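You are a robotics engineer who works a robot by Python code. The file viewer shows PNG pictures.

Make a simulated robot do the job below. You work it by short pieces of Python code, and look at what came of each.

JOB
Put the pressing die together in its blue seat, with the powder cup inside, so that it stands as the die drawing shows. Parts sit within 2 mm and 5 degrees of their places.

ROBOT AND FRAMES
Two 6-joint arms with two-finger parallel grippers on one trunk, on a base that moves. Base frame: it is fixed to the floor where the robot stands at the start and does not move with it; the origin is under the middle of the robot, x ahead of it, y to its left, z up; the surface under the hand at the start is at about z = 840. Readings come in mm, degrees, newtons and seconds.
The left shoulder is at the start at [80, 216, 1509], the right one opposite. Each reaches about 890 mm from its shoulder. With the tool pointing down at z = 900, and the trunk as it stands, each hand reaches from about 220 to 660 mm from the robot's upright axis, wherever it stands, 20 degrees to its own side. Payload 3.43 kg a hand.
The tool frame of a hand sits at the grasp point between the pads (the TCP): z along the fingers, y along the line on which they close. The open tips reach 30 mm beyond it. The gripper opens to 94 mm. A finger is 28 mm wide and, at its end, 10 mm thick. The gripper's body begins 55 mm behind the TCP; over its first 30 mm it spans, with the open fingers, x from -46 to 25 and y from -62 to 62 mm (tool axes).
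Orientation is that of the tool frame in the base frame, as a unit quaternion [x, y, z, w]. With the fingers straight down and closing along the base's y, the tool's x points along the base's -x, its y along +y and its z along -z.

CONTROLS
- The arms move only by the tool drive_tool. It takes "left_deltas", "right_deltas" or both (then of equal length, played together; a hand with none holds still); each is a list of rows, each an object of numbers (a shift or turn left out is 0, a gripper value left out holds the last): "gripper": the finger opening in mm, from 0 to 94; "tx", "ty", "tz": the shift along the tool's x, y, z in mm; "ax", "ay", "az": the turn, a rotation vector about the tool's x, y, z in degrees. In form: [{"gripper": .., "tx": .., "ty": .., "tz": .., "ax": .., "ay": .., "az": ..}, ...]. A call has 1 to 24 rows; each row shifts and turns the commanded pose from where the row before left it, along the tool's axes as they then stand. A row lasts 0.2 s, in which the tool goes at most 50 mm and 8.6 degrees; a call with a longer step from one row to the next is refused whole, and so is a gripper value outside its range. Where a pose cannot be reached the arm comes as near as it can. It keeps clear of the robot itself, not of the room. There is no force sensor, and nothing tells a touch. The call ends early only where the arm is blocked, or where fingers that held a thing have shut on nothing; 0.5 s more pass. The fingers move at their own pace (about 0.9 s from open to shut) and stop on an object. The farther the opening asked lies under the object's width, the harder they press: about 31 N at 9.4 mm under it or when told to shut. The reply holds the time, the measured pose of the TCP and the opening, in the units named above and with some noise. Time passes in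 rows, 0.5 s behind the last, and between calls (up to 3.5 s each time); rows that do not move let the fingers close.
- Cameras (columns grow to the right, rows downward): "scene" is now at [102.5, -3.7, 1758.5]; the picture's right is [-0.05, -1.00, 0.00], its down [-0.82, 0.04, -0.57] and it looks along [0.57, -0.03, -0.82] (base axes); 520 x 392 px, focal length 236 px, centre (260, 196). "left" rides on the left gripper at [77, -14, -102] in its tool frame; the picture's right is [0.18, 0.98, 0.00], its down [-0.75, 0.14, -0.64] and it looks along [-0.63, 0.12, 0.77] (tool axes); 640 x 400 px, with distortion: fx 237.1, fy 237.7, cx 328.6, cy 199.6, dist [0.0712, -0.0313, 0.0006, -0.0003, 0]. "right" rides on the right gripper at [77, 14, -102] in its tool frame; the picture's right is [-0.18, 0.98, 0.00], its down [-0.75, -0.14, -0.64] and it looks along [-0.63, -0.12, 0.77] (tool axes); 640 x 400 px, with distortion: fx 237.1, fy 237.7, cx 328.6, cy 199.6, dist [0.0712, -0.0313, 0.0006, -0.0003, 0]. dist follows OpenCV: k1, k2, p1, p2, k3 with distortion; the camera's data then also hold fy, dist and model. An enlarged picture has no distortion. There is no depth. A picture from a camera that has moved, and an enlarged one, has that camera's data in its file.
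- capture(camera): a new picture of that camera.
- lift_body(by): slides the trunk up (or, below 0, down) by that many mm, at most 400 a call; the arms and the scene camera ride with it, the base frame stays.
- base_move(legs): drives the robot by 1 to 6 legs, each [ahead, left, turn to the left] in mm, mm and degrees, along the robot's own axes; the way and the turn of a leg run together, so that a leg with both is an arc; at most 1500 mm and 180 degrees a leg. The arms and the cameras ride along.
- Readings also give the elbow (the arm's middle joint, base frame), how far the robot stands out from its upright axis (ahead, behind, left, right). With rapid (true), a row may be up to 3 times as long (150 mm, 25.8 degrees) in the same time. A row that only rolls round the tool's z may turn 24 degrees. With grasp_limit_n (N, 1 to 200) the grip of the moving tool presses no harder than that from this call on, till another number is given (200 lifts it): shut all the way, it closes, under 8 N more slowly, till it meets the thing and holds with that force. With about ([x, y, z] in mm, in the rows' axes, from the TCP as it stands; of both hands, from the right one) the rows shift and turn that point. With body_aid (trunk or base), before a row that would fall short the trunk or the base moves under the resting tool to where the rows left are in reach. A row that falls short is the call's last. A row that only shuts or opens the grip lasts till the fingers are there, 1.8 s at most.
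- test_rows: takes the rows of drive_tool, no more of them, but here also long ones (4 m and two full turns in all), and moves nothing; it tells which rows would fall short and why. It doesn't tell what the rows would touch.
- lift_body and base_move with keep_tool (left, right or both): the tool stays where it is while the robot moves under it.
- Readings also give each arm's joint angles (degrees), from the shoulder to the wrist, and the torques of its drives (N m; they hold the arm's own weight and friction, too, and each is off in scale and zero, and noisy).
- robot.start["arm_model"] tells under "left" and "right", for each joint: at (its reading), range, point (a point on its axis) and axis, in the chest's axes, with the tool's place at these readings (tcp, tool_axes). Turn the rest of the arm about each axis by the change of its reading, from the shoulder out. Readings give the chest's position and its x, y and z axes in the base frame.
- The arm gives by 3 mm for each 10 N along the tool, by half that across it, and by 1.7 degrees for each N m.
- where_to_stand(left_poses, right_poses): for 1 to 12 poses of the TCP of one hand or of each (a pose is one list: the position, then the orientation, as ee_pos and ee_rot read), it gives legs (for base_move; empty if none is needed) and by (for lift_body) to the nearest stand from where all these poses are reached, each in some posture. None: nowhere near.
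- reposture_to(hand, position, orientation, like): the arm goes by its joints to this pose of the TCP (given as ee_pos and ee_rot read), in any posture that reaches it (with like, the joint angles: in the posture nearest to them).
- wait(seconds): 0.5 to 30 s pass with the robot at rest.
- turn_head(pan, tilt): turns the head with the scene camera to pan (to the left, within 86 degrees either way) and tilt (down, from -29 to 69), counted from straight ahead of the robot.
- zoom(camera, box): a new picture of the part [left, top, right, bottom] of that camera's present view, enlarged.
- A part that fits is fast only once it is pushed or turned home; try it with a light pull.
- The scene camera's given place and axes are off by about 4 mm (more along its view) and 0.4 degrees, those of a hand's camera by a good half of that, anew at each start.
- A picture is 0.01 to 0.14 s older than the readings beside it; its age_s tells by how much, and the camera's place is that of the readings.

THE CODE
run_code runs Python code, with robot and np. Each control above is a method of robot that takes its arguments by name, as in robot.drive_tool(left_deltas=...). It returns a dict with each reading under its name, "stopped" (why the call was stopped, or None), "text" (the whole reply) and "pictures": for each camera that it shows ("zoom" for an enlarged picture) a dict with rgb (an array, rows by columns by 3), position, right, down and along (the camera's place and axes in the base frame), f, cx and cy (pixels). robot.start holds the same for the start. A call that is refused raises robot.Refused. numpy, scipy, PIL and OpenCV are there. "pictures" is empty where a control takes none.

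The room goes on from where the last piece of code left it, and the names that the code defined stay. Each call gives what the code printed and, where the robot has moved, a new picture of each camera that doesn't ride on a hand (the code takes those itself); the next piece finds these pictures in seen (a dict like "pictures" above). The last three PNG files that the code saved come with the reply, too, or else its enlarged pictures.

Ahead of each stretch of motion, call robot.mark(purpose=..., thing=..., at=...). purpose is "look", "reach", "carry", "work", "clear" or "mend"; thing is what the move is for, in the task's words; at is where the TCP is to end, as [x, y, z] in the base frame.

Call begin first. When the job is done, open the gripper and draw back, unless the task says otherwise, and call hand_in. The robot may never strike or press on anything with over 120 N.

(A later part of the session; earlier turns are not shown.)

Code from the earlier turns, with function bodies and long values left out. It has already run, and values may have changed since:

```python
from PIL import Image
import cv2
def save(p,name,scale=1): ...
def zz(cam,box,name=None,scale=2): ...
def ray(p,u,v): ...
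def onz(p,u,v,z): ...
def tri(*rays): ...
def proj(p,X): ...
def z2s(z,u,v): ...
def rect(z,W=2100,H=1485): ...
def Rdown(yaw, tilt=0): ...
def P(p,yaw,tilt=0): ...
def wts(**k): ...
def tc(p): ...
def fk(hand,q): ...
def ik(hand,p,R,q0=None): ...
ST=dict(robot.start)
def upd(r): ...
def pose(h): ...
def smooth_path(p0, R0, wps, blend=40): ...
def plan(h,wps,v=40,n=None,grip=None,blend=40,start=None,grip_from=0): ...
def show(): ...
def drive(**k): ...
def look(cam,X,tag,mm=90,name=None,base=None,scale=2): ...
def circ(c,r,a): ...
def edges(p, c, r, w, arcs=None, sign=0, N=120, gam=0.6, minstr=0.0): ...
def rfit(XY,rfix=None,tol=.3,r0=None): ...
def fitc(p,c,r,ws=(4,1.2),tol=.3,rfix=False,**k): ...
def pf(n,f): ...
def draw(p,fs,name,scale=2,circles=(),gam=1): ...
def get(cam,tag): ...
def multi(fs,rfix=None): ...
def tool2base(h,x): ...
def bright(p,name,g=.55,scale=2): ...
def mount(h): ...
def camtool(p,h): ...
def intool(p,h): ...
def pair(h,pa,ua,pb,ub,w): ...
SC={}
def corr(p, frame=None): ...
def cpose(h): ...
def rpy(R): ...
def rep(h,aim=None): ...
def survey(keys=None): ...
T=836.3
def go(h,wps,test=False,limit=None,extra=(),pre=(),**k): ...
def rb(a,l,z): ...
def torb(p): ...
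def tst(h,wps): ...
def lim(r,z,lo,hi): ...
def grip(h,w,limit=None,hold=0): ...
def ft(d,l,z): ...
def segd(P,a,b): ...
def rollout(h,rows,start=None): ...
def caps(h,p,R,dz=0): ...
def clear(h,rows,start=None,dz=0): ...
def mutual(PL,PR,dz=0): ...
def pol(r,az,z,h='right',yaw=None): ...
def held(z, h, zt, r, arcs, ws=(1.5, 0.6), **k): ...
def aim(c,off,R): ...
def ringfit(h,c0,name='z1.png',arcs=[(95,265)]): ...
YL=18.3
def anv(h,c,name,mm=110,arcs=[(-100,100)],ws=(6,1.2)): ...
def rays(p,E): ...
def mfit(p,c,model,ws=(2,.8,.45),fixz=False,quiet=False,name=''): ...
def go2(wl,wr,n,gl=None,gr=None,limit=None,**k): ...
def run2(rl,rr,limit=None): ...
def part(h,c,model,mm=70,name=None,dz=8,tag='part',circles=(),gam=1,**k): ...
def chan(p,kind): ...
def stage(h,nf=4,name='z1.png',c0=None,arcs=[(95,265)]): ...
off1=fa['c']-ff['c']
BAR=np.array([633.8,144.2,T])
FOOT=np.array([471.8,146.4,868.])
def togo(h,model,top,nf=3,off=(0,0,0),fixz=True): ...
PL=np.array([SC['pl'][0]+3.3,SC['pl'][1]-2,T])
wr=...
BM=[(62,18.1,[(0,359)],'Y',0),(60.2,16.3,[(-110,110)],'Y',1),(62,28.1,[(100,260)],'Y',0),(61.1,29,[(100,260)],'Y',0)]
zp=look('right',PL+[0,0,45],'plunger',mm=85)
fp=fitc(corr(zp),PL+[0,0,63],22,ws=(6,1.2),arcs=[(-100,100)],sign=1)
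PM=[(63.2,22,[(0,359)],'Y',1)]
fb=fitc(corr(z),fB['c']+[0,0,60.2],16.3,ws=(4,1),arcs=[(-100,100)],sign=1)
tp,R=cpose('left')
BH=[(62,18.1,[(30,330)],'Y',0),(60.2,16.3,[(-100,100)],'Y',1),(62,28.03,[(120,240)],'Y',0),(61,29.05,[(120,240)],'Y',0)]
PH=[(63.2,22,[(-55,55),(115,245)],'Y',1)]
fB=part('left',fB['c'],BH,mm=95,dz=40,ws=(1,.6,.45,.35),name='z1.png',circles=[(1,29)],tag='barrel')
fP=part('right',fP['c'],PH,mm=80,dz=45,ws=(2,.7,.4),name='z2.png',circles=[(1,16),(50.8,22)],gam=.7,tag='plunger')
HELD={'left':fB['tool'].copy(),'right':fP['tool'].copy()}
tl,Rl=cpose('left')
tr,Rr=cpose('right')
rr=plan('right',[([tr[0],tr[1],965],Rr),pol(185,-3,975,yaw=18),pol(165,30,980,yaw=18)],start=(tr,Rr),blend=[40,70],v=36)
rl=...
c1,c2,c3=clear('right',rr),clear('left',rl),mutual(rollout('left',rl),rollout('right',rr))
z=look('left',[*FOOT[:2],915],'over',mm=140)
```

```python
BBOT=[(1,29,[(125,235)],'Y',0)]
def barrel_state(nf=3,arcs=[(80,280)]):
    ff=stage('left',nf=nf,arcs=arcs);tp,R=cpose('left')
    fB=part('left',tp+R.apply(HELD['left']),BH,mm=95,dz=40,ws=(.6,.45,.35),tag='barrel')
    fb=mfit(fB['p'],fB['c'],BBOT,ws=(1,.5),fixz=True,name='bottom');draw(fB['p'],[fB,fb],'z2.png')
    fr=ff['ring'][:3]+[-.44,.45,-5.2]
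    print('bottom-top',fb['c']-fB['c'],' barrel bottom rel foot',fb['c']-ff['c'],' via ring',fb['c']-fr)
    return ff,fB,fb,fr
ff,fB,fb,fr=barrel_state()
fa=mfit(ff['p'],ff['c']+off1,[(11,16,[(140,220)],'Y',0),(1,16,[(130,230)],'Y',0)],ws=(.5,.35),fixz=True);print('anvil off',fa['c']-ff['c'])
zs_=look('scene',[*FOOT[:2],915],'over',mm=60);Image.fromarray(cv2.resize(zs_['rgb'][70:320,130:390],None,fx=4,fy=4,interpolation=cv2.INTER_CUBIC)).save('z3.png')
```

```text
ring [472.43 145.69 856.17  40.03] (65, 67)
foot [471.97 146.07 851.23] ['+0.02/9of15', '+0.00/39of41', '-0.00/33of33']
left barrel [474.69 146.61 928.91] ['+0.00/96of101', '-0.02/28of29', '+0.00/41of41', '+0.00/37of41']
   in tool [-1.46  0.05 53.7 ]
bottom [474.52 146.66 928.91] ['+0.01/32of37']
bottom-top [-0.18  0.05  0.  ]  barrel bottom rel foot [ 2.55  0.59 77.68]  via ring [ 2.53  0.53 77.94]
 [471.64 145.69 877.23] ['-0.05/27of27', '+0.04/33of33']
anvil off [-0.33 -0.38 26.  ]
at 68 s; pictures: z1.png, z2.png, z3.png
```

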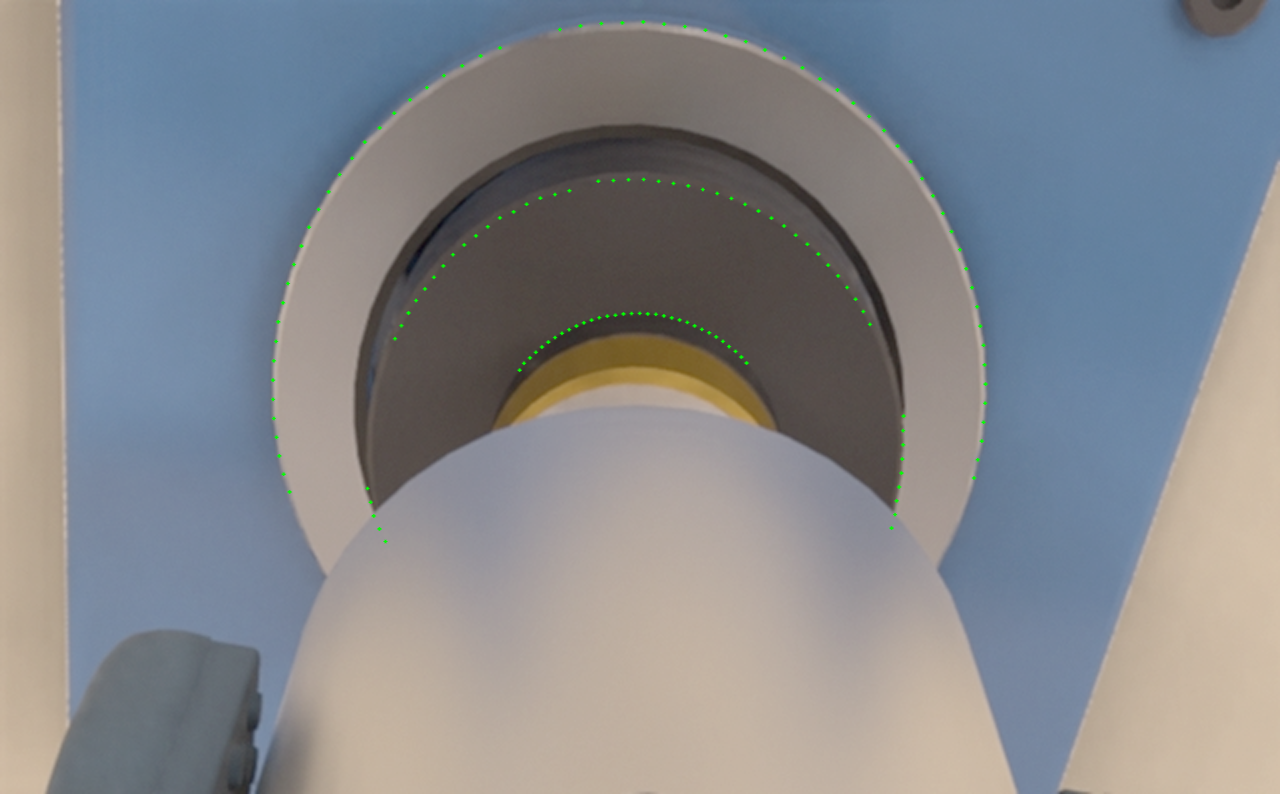

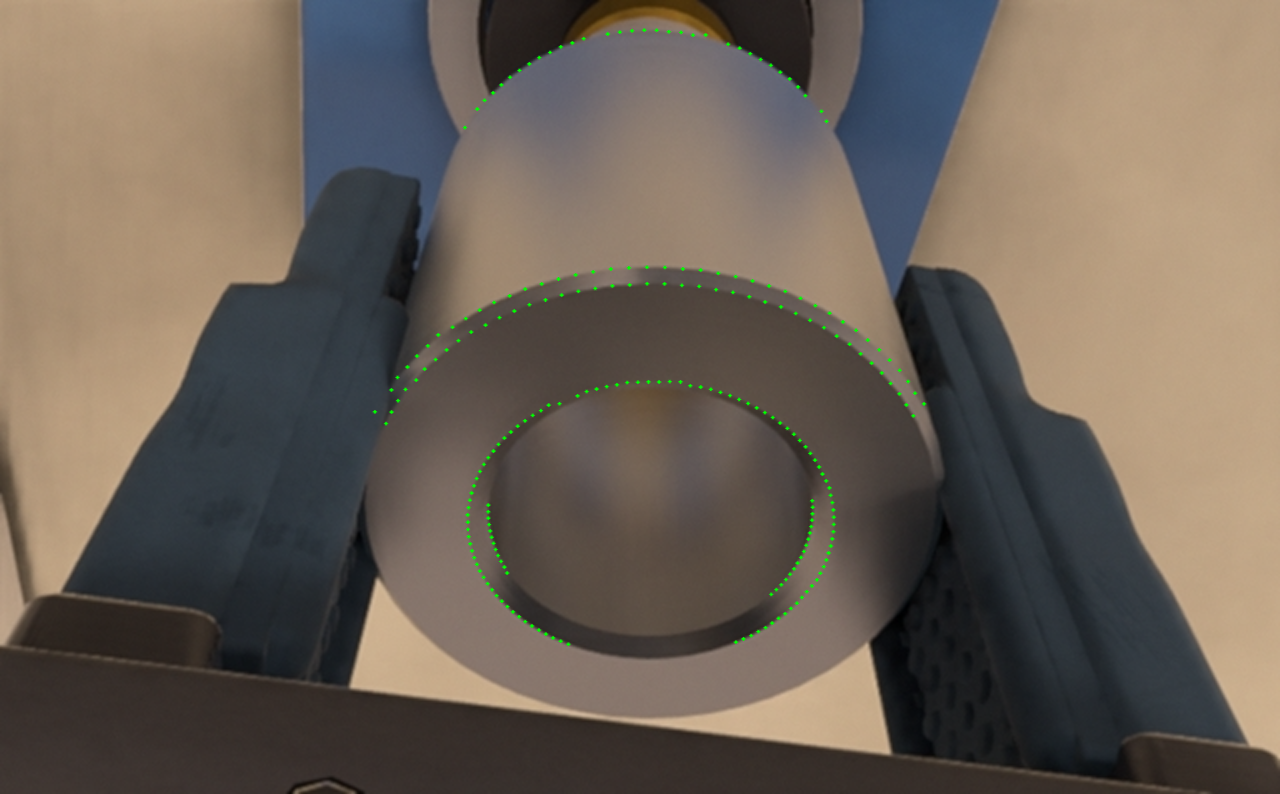

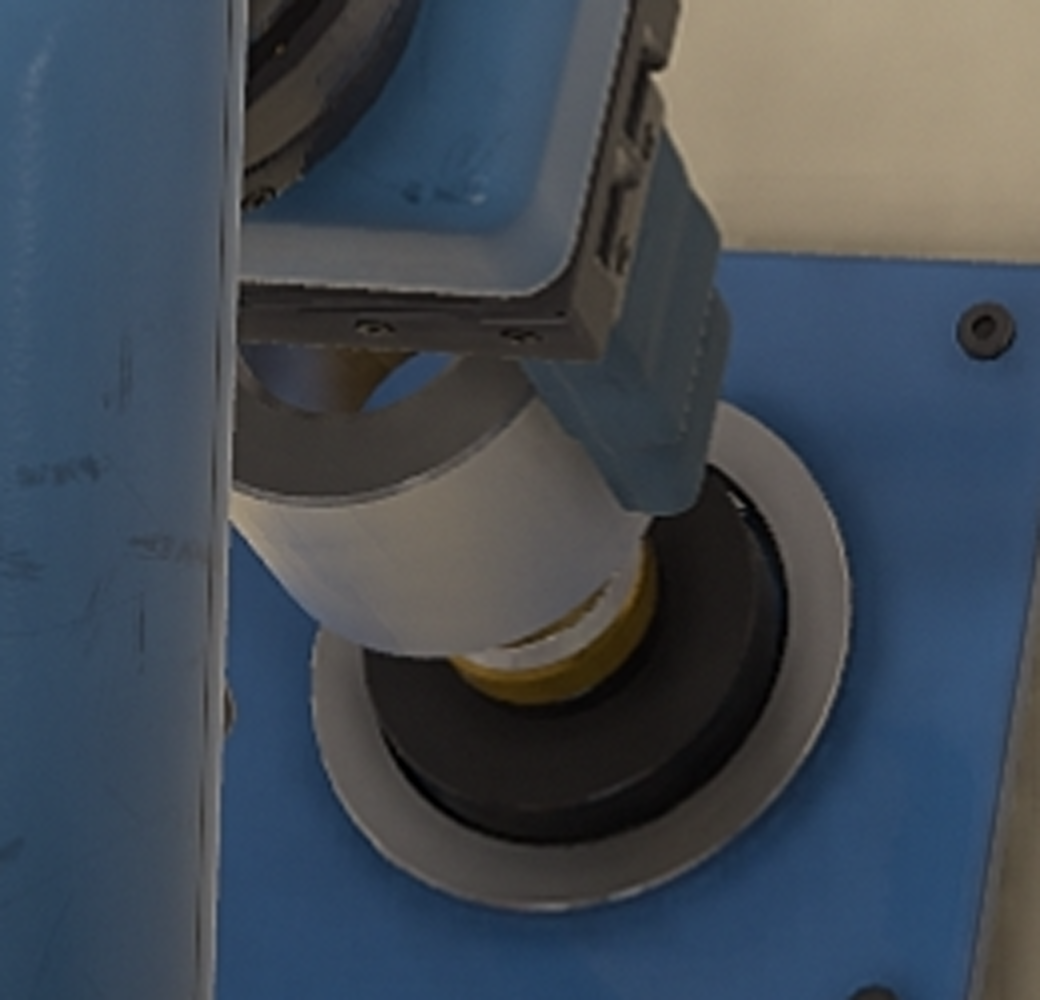

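```python
robot.mark(purpose="carry",thing="barrel",at=[470.8,145.5,922.5])
HELD['left']=fB['tool'].copy()
tp,R=cpose('left');rel=(2*fb['c']-ff['c']-fr)/2;d=np.array([.25,-.08,62])-rel
go('left',[(tp+d+[0,0,7],R),(tp+d,R)],n=4)
ff,fB,fb,fr=barrel_state(arcs=[(85,275)])
c=robot.capture(camera='right')['pictures']['right'];print(proj(c,[*FOOT[:2],905]))
zr=look('right',[*FOOT[:2],905],'side',mm=60);bright(zr,'z2.png',g=.8)
```

```text
left aim [471.09 145.35 966.8 ] cam-tcp [468.87 145.14 968.16] [ 0.05 -0.03 18.17] | read [469.7 146.  969.5] [ 0.1  -0.13 18.06] w 57.4 stopped None 
   q [-0.5, -6.5, 0.0, 115.9, -0.1, -109.2, -6.0] tau [-0.36, 7.17, 0.17, 8.84, 0.13, -0.04, -0.12] t 70.0 trunk [-800.0, 40.0]
ring [470.69 145.4  856.96  40.19] (59, 60)
foot [470.26 145.84 851.77] ['-0.03/5of9', '+0.00/39of41', '+0.00/16of19']
left barrel [470.18 145.78 914.43] ['-0.01/96of101', '-0.02/52of54', '+0.02/40of41', '+0.01/36of41']
   in tool [-1.42  0.16 53.72]
bottom [470.03 145.79 914.43] ['-0.00/36of37']
bottom-top [-0.15  0.    0.  ]  barrel bottom rel foot [-0.22 -0.05 62.66]  via ring [-0.21 -0.07 62.67]
[[707.16 190.37]]
at 70 s; pictures: scene, z1.png, z2.png
```

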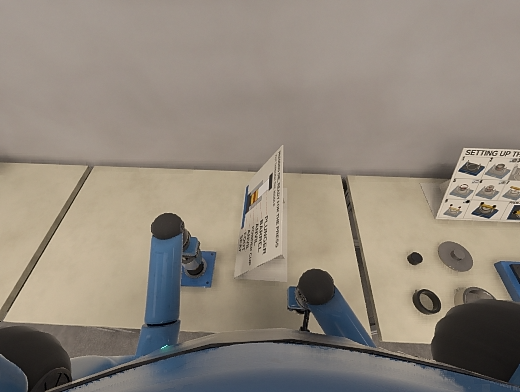

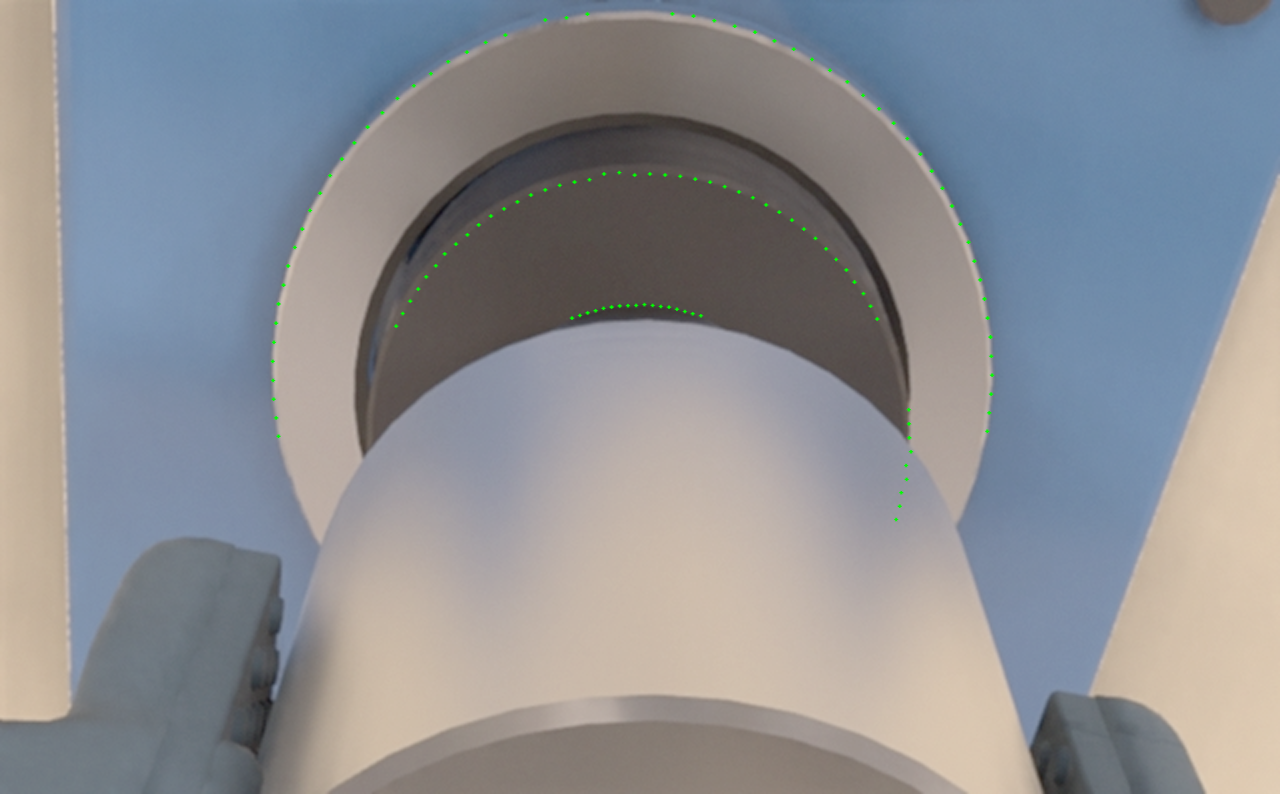

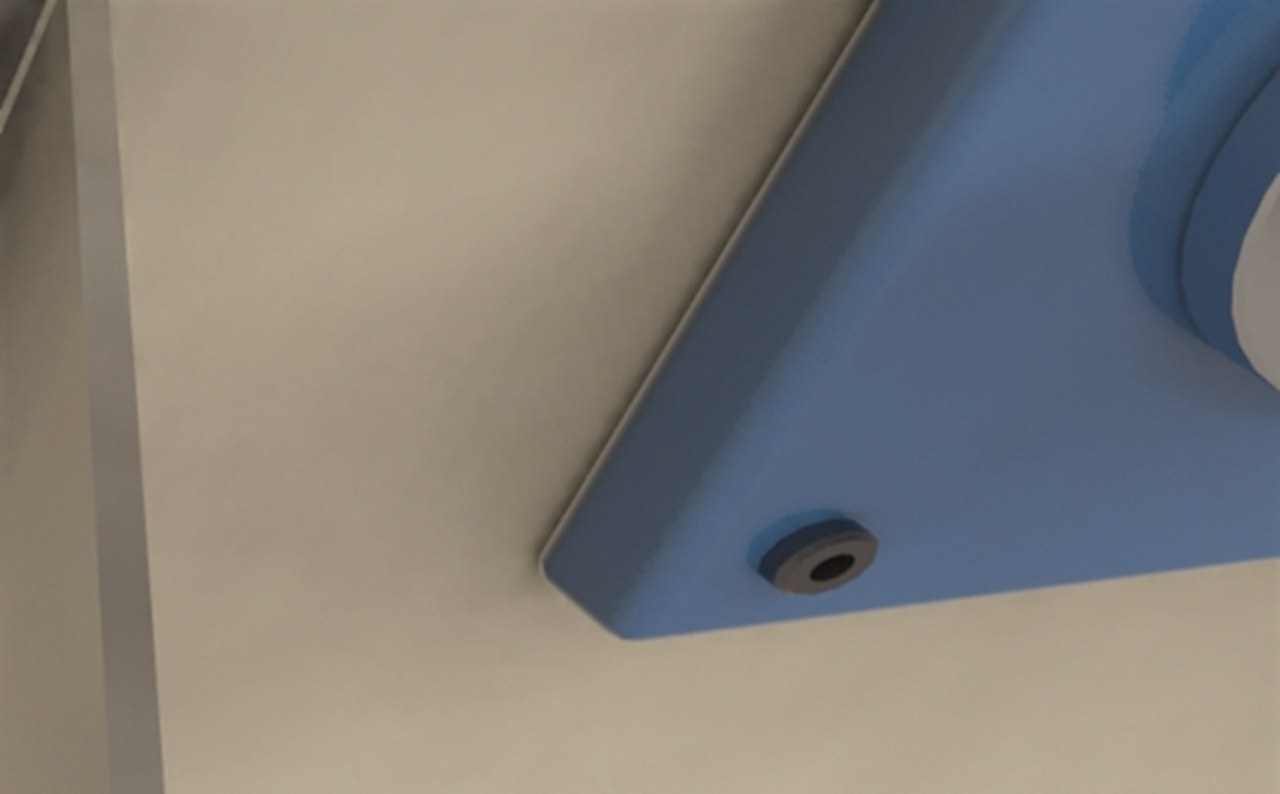

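```python
tp,R=cpose('left')
go('left',[(tp+[.35,0,-3],R),(tp+[.4,0,-10],R)],n=4,blend=1)
ff,fB,fb,fr=barrel_state(nf=2,arcs=[(90,270)])
```

```text
left aim [469.27 145.14 958.16] cam-tcp [471.24 145.58 957.18] [ 0.1   0.03 18.15] | read [470.7 145.4 959.1] [ 0.1  -0.13 18.06] w 57.4 stopped None 
   q [-0.6, -6.7, 0.0, 114.2, -0.1, -107.5, -5.8] tau [-0.38, 6.99, -0.12, 9.09, 0.1, 0.17, -0.19] t 71.3 trunk [-800.0, 40.0]
ring [471.96 146.35 855.4   39.88] (58, 61)
foot [471.5  146.73 850.32] ['+0.01/9of12', '-0.00/41of41']
left barrel [472.61 146.24 903.4 ] ['-0.00/101of101', '-0.02/67of67', '+0.01/41of41', '+0.01/36of41']
   in tool [-1.54  0.11 53.79]
bottom [472.35 146.3  903.4 ] ['+0.00/37of37']
bottom-top [-0.25  0.05  0.  ]  barrel bottom rel foot [ 0.85 -0.43 53.08]  via ring [ 0.83 -0.5  53.2 ]
at 71 s; pictures: scene, z1.png, z2.png
```

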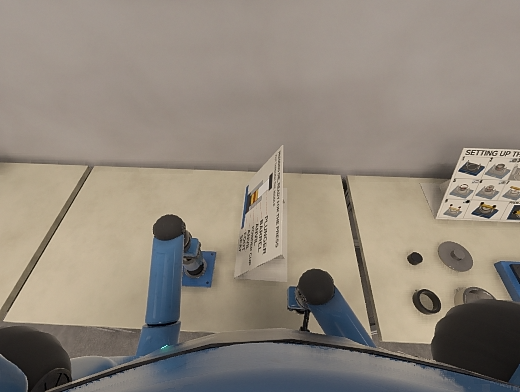

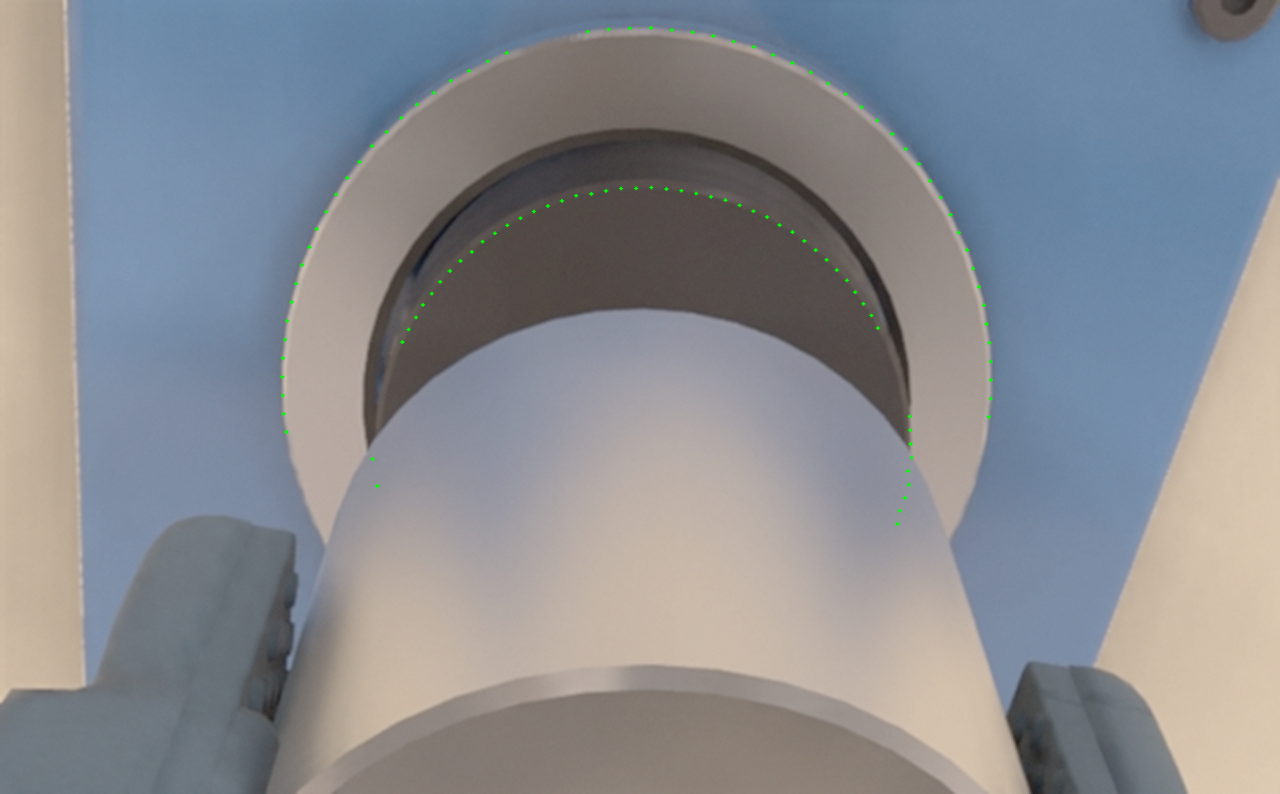

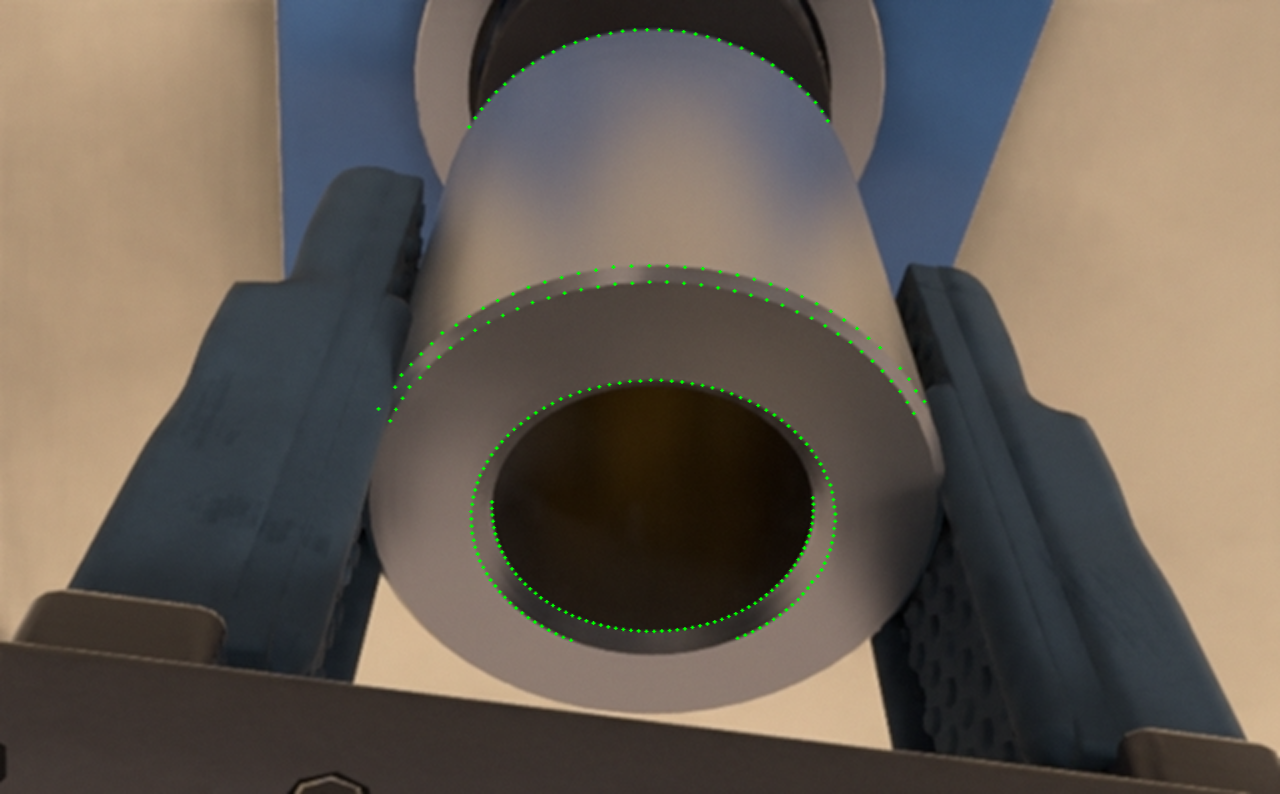

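```python
tp,R=cpose('left')
go('left',[(tp+[-.3,.2,-5],R),(tp+[-.55,.3,-21],R)],n=7,blend=1)
ff,fB,fb,fr=barrel_state(nf=2,arcs=[(95,265)])
```

```text
left aim [470.69 145.88 936.18] cam-tcp [468.56 145.84 937.35] [ 0.15 -0.08 18.09] | read [469.5 146.5 938.8] [ 0.1  -0.13 18.06] w 57.4 stopped None 
   q [-0.4, -7.4, 0.0, 111.1, -0.1, -103.6, -6.0] tau [-0.66, 7.55, 0.1, 9.18, 0.09, -0.02, -0.14] t 72.9 trunk [-800.0, 40.0]
ring [470.79 146.09 856.1   40.02] (56, 57)
foot [470.15 146.41 851.63] ['+0.09/7of13', '-0.00/41of41']
left barrel [469.85 146.47 883.65] ['-0.01/100of101', '-0.01/67of67', '+0.02/41of41', '+0.02/35of41']
   in tool [-1.35  0.05 53.7 ]
bottom [469.73 146.58 883.65] ['+0.00/36of37']
bottom-top [-0.12  0.12  0.  ]  barrel bottom rel foot [-0.41  0.18 32.02]  via ring [-0.61  0.04 32.75]
at 73 s; pictures: scene, z1.png, z2.png
```

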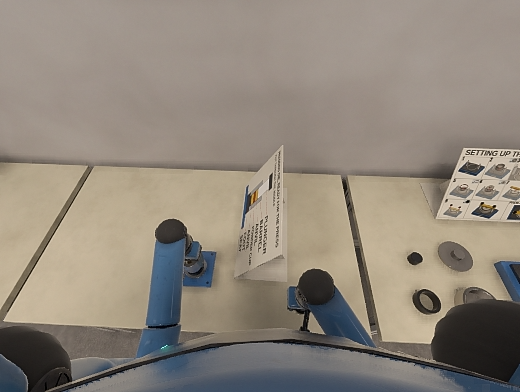

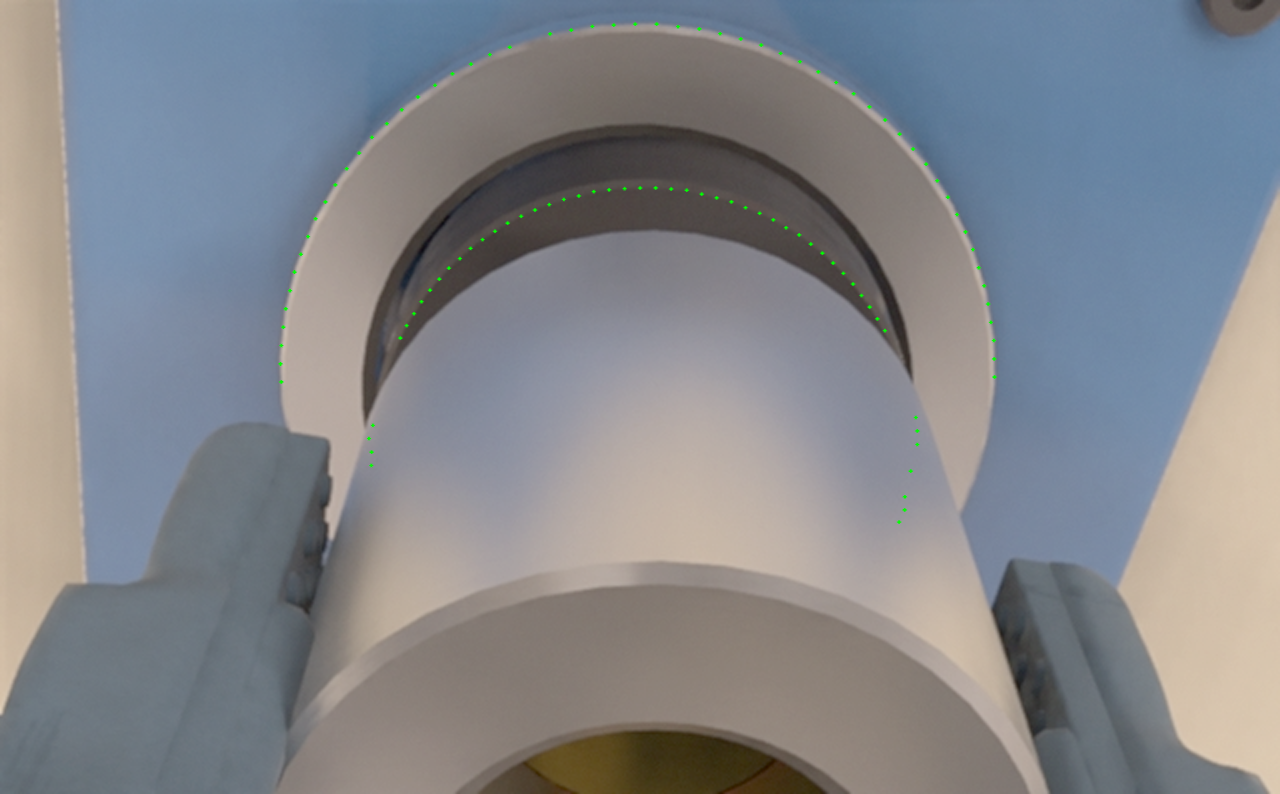

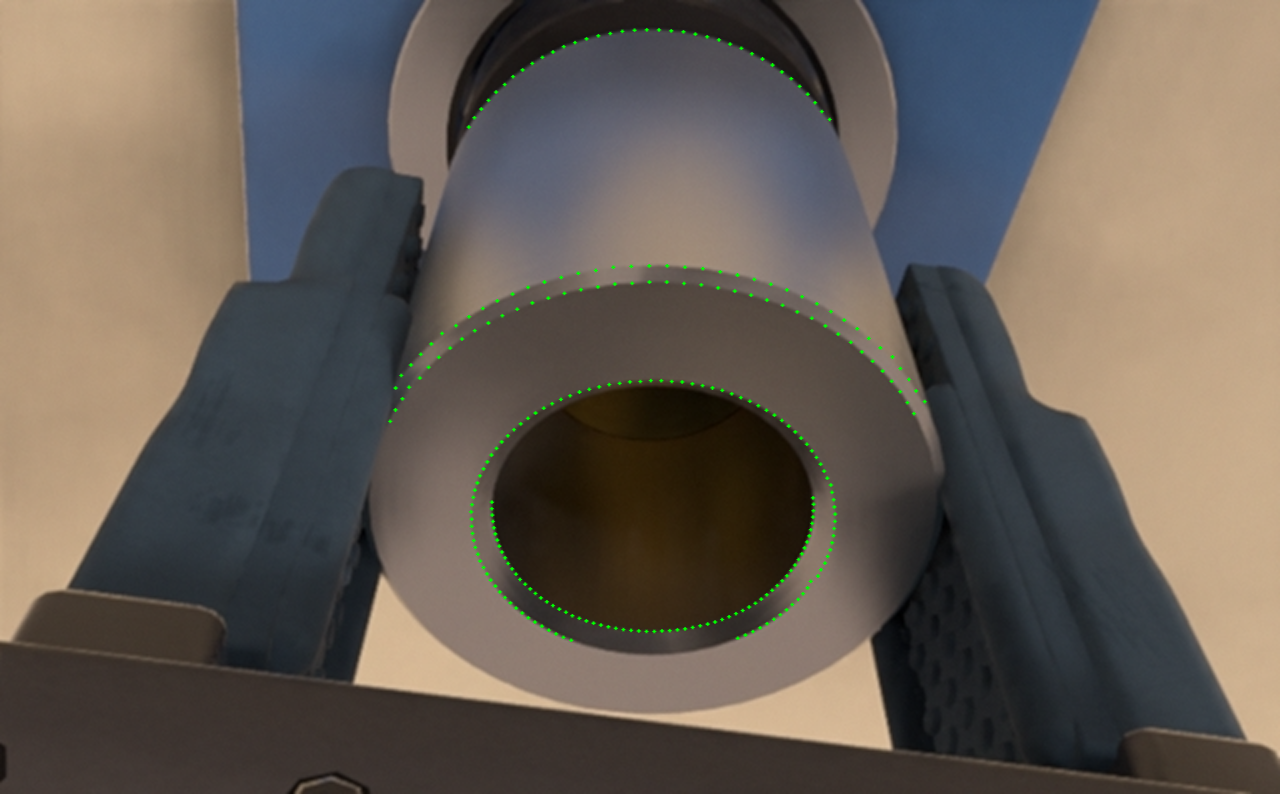

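```python
tp,R=cpose('left')
go('left',[(tp+[.25,-.05,-5],R),(tp+[.3,-.1,-16.3],R)],n=6,blend=1)
ff,fB,fb,fr=barrel_state(nf=2,arcs=[(105,255)])
```

```text
left aim [468.86 145.74 921.05] cam-tcp [469.83 145.88 922.61] [-0.06 -0.09 18.16] | read [470.8 144.1 923.1] [ 0.    0.   18.06] w 57.4 stopped None 
   q [-0.4, -7.6, 0.0, 108.6, 0.0, -100.8, -6.0] tau [-0.43, 6.39, 0.34, 7.45, 0.11, -0.3, -0.2] t 74.3 trunk [-800.0, 40.0]
ring [471.75 146.22 856.74  40.18] (51, 51)
foot [470.71 146.24 855.46] ['-0.05/6of9', '-0.00/24of35']
left barrel [471.11 146.53 868.92] ['+0.00/101of101', '-0.01/67of67', '+0.01/41of41', '+0.00/33of41']
   in tool [-1.33  0.27 53.69]
bottom [471.06 146.46 868.92] ['-0.01/37of37']
bottom-top [-0.05 -0.07  0.  ]  barrel bottom rel foot [ 0.36  0.22 13.46]  via ring [-0.25 -0.21 17.38]
at 74 s; pictures: scene, z1.png, z2.png
```

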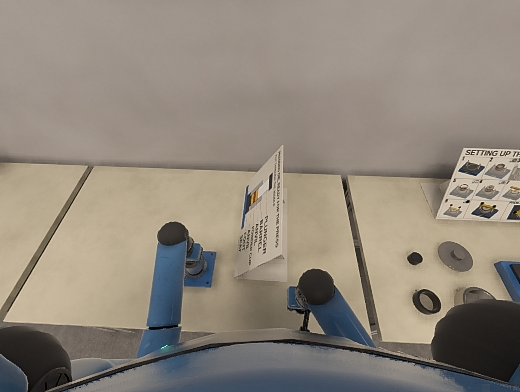

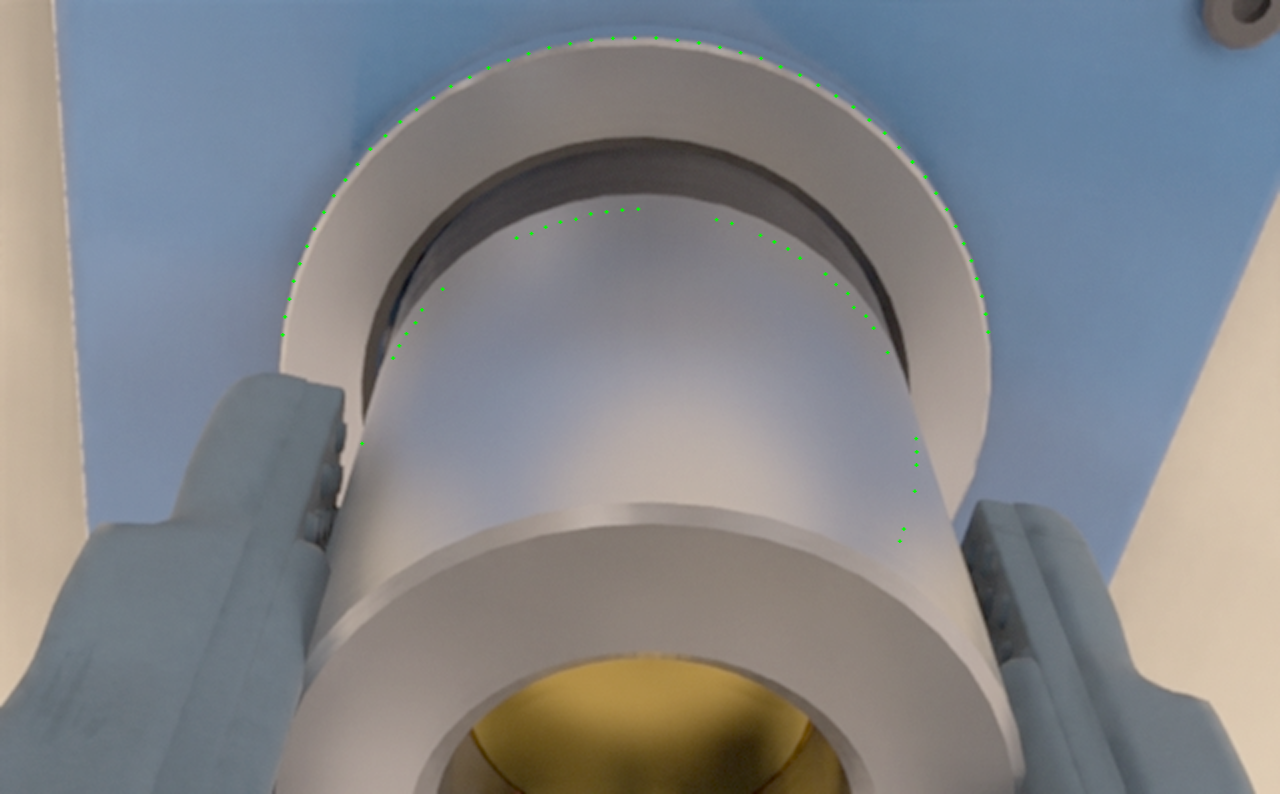

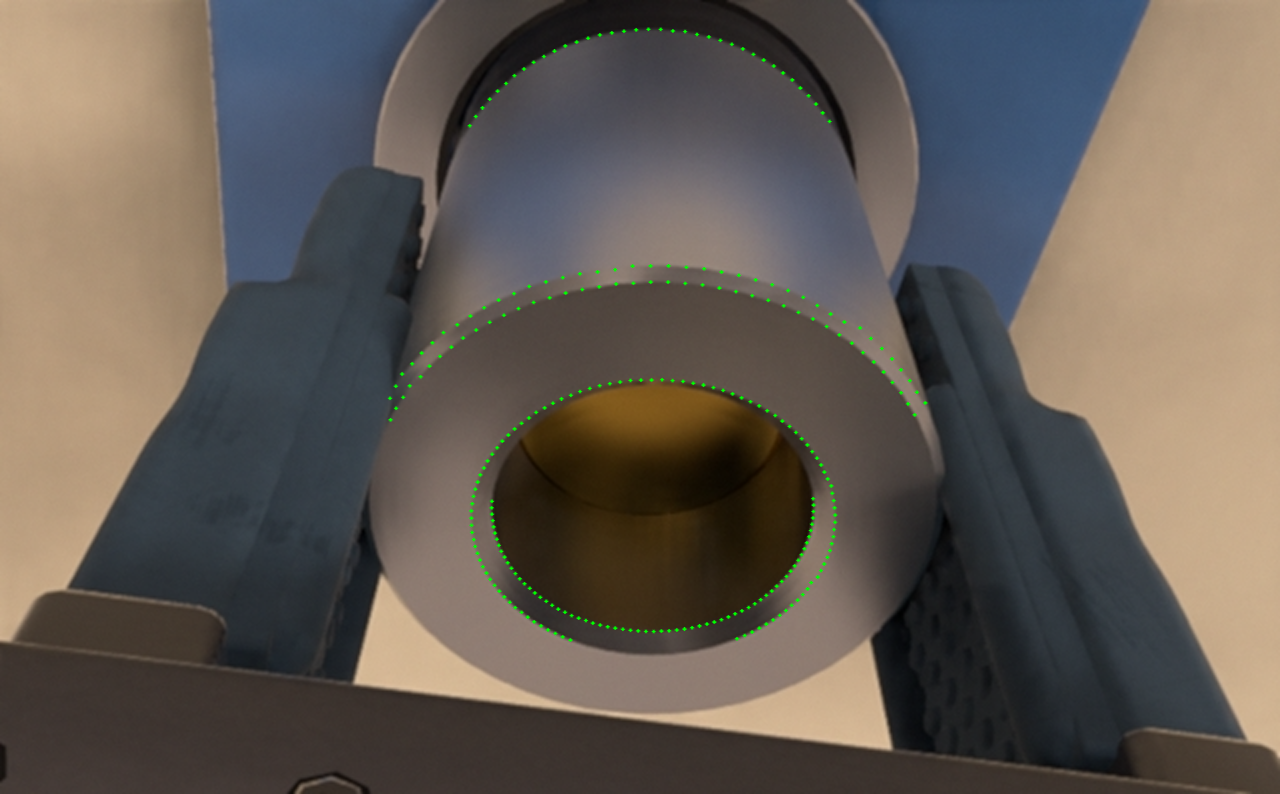

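```python
tp,R=cpose('left');LW=pol(370,42,985,'left',yaw=YL)
robot.mark(purpose="clear",thing="barrel",at=[float(x) for x in LW[0]])
grip('left',78)
ff,fB,fb,fr=barrel_state(nf=2,arcs=[(105,255)])
draw(fB['p'],[fB],'z3.png',circles=[(fB['c']+[0,0,42],15),(fB['c']+[0,0,41],16)],gam=.6)
tp,R=cpose('left')
rl=plan('left',[([tp[0],tp[1],990],Rdown(YL)),LW],start=cpose('left'),blend=20,v=38)
wr=[pol(185,55,982,yaw=18),pol(310,57.5,986,yaw=18),pol(410,55.5,1002,yaw=18),pol(470,54.6,1016,yaw=18),([FOOT[0],FOOT[1]-1.5,1012],Rdown(18))]
rr=[{}]*3+plan('right',wr,start=cpose('right'),blend=[50,50,40,20],v=36)
rl=rl+[{}]*(len(rr)-len(rl))
c1,c3=clear('right',rr),mutual(rollout('left',rl),rollout('right',rr));print(len(rr),c1,c3);print([p.round().tolist() for p,_ in rollout('left',rl)][:6],[p.round().tolist() for p,_ in rollout('right',rr)][-5:])
assert min(c1)>25 and min(c3)>50
robot.mark(purpose="carry",thing="plunger",at=[472.5,146.3,976.7])
run2(rl,rr)
z=look('right',[*FOOT[:2],930],'over',mm=130);bright(z,'z1.png',g=.7)
```

```text
left aim None cam-tcp [469.49 145.31 921.05] [-0.04 -0.04 18.1 ] | read [468.9 145.  921.1] [-0.02 -0.11 18.06] w 78.3 stopped None 
   q [-0.4, -7.7, 0.0, 108.3, 0.0, -100.6, -6.1] tau [-1.08, 4.84, 0.06, 6.82, 0.07, 0.15, -0.1] t 75.1 trunk [-800.0, 40.0]
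ring [472.07 145.89 856.86  40.21] (51, 51)
foot [471.18 145.99 854.47] ['-0.04/6of13', '+0.04/17of27']
left barrel [470.41 145.66 867.93] ['-0.00/52of101', '+0.02/20of48', '-0.02/27of41', '+0.02/25of41']
   in tool [-0.94  0.09 53.12]
bottom [471.55 146.29 867.93] ['+0.00/37of37']
bottom-top [1.14 0.63 0.  ]  barrel bottom rel foot [ 0.36  0.3  13.45]  via ring [-0.09 -0.05 16.26]
18 [63, 63, 63, 65, 73, 80, 82, 76, 65, 57, 56, 54, 63, 81, 88, 88, 89, 88] [221, 224, 229, 234, 218, 187, 163, 146, 134, 117, 99, 83, 73, 70, 73, 69, 67, 67]
[[469.0, 145.0, 932.0], [469.0, 145.0, 957.0], [466.0, 152.0, 987.0], [448.0, 181.0, 989.0], [428.0, 213.0, 988.0], [408.0, 244.0, 988.0]] [[446.0, 59.0, 1008.0], [455.0, 90.0, 1014.0], [464.0, 120.0, 1014.0], [470.0, 138.0, 1013.0], [472.0, 145.0, 1012.0]]
left aim None cam-tcp [334.97 363.03 984.17] [-0.01  0.32 18.66] | read [336.  363.6 984.4] [-0.06  0.36 18.64] w 78.3 stopped None 
   q [42.2, 4.3, 0.0, 107.0, -0.3, -111.5, -48.2] tau [-0.72, 8.37, -0.06, 6.27, 0.08, 0.03, -0.09] t 79.2 trunk [-800.0, 40.0]
right aim None cam-tcp [ 470.85  145.57 1010.06] [-0.07  0.35 18.19] | read [ 471.3  146.3 1011.2] [-0.19  0.26 18.3 ] w 44.6 stopped None 
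   q [-54.1, 29.8, 0.0, 74.7, 0.1, -104.7, 60.4] tau [0.19, 17.45, 0.0, 9.43, -0.05, 0.0, -0.02] t 79.2 trunk [-800.0, 40.0]
at 79 s; pictures: scene, z2.png, z3.png, z1.png
```

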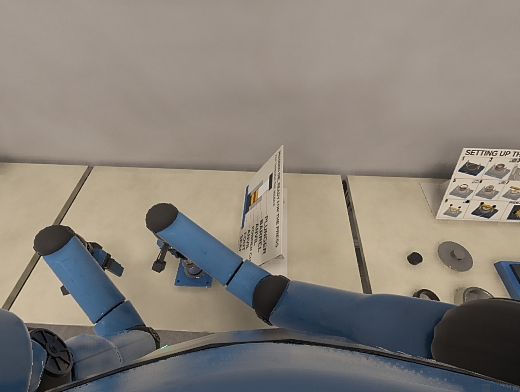

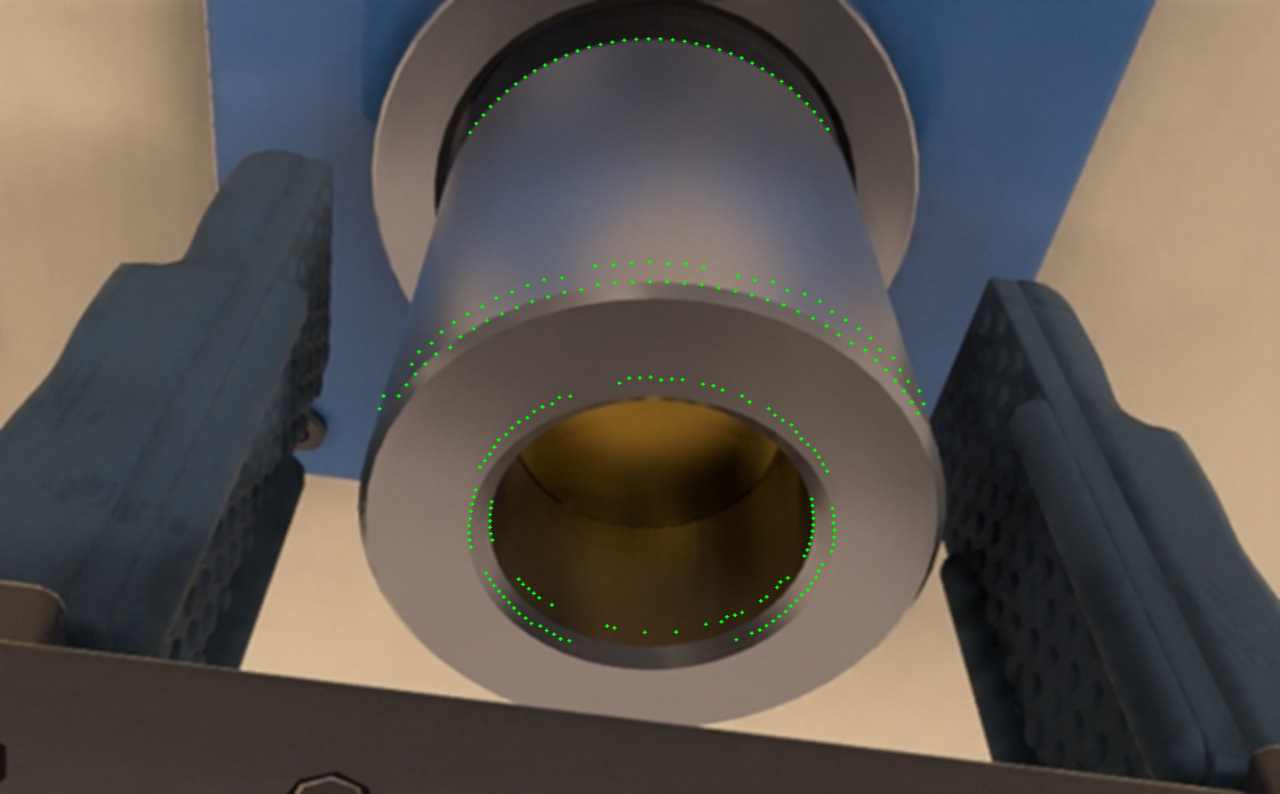

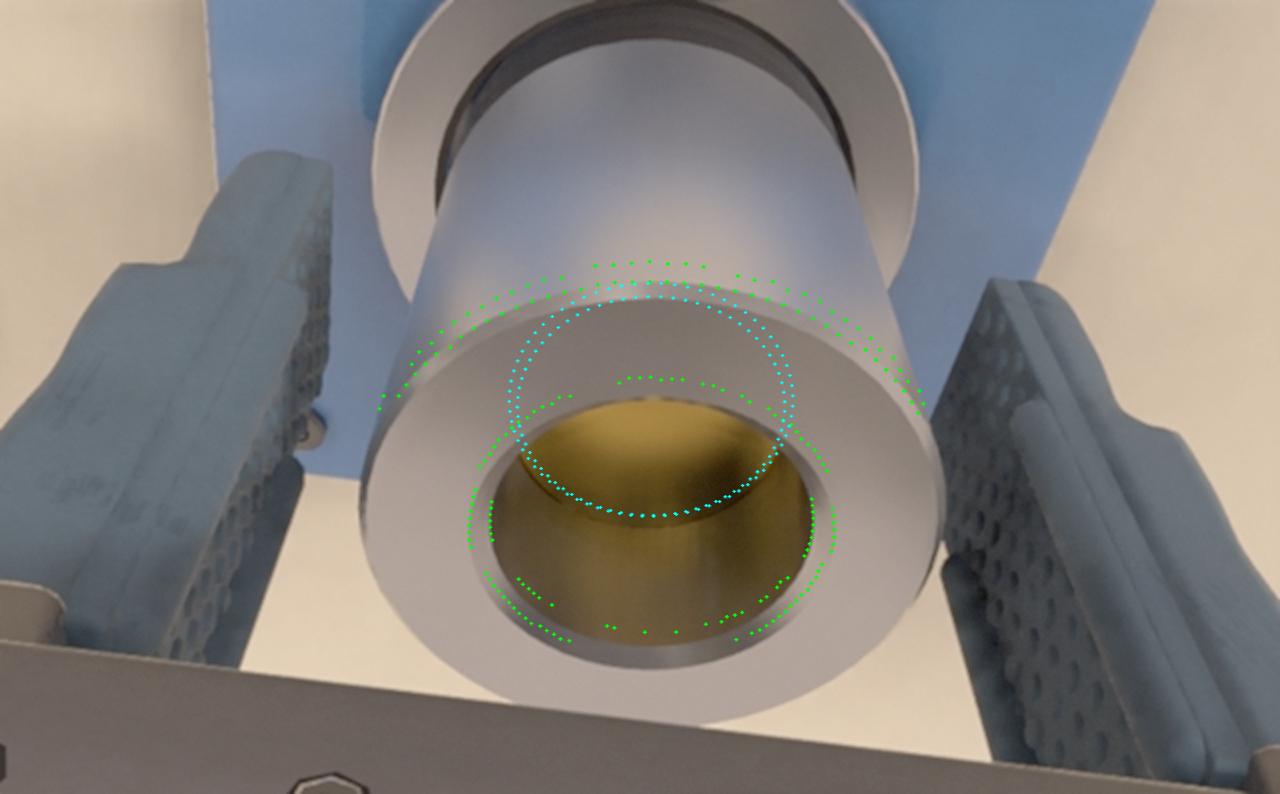

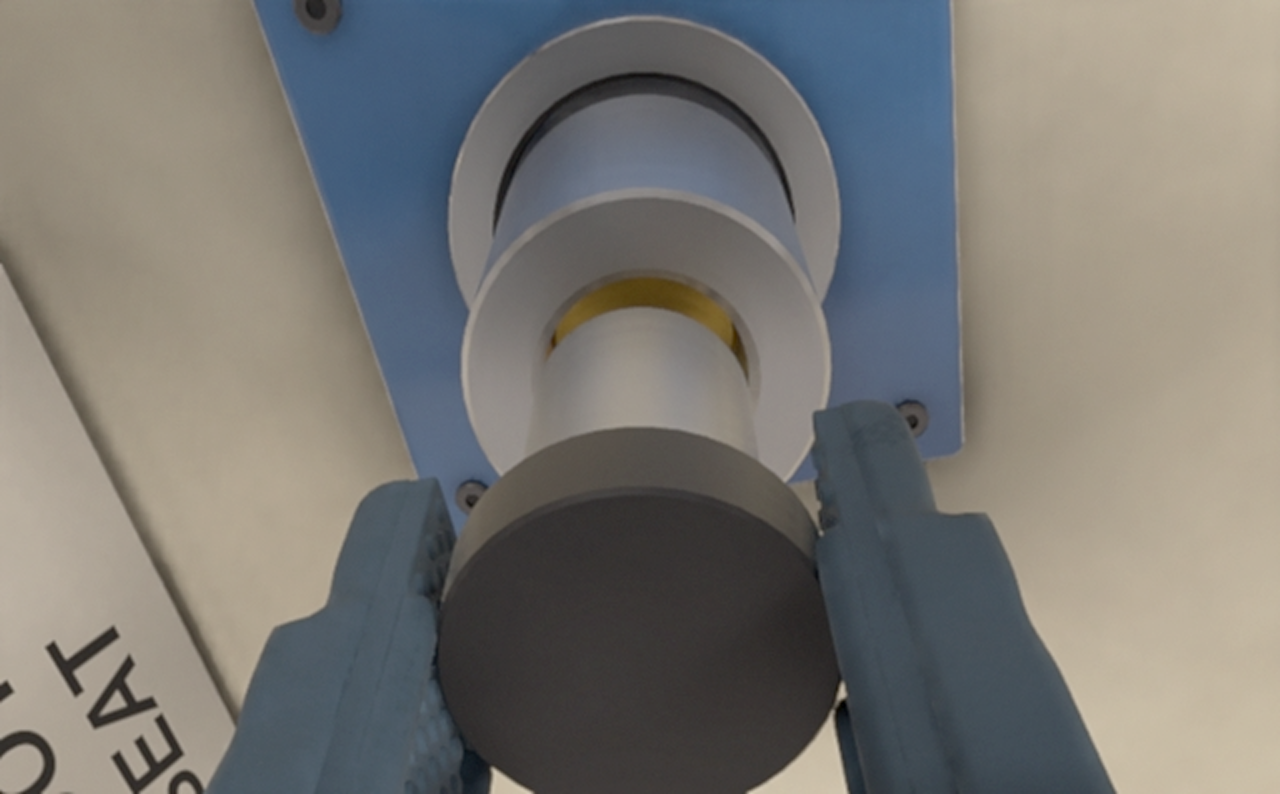

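```python
f=mfit(fB['p'],[471.3,146.2,868.6],BH,ws=(.8,.45,.35),name='barrel after release');print(f['c']-fr)
draw(f['p'],[f],'z3.png',circles=[(f['c']+[0,0,42],15),(f['c']+[0,0,41],16)],gam=.6)
BT=[(62,18.1,[(110,250)],'Y',0),(60.2,16.3,[(130,230)],'Y',1),(62,28.03,[(120,240)],'Y',0),(61,29.05,[(75,285)],'Y',0)]
PB=[(1,16,[(115,245)],'Y',0)]
def plunger_state(model=BT):
    tp,R=cpose('right')
    z=look('right',[*FOOT[:2],925],'bore',mm=78);p=corr(z)
    f0=fitc(p,[*FOOT[:2],929.5],29,arcs=[(70,290)],ws=(4,.8),sign=-1);m=multi([f0],29.05)[0]
    fB=mfit(p,m[:3]-[0,0,61],model,ws=(.5,.4,.3),name='barrel')
    fP=part('right',tp+R.apply(HELD['right']),PH,mm=80,dz=45,ws=(1.2,.6,.4),name='z2.png',circles=[(1,16)],gam=.7,tag='plunger')
    fb=mfit(p,fP['c'],PB,ws=(1,.5,.35),fixz=True,name='stem end');draw(p,[fB,fb],'z1.png')
    print('end-head',fb['c']-fP['c'],'end rel bore top',fb['c']-fB['c']-[0,0,62],'head-based',fP['c']-fB['c']-[0,0,62]);return fB,fP,fb
fB,fP,fb=plunger_state()
```

```text
barrel after release [471.45 146.17 868.92] ['-0.01/98of101', '-0.01/67of67', '+0.01/41of41', '+0.01/38of41']
[-0.18 -0.17 17.25]
barrel [471.28 146.37 868.65] ['+0.00/47of47', '-0.01/18of19', '-0.01/41of41', '+0.01/69of71']
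right plunger [471.1  145.3  943.27] ['-0.01/74of78']
   in tool [-0.56 -0.25 66.78]
stem end [470.13 145.54 943.27] ['-0.00/40of43']
end-head [-0.97  0.24  0.  ] end rel bore top [-1.15 -0.83 12.63] head-based [-0.18 -1.07 12.63]
at 79 s; pictures: z3.png, z2.png, z1.png
```

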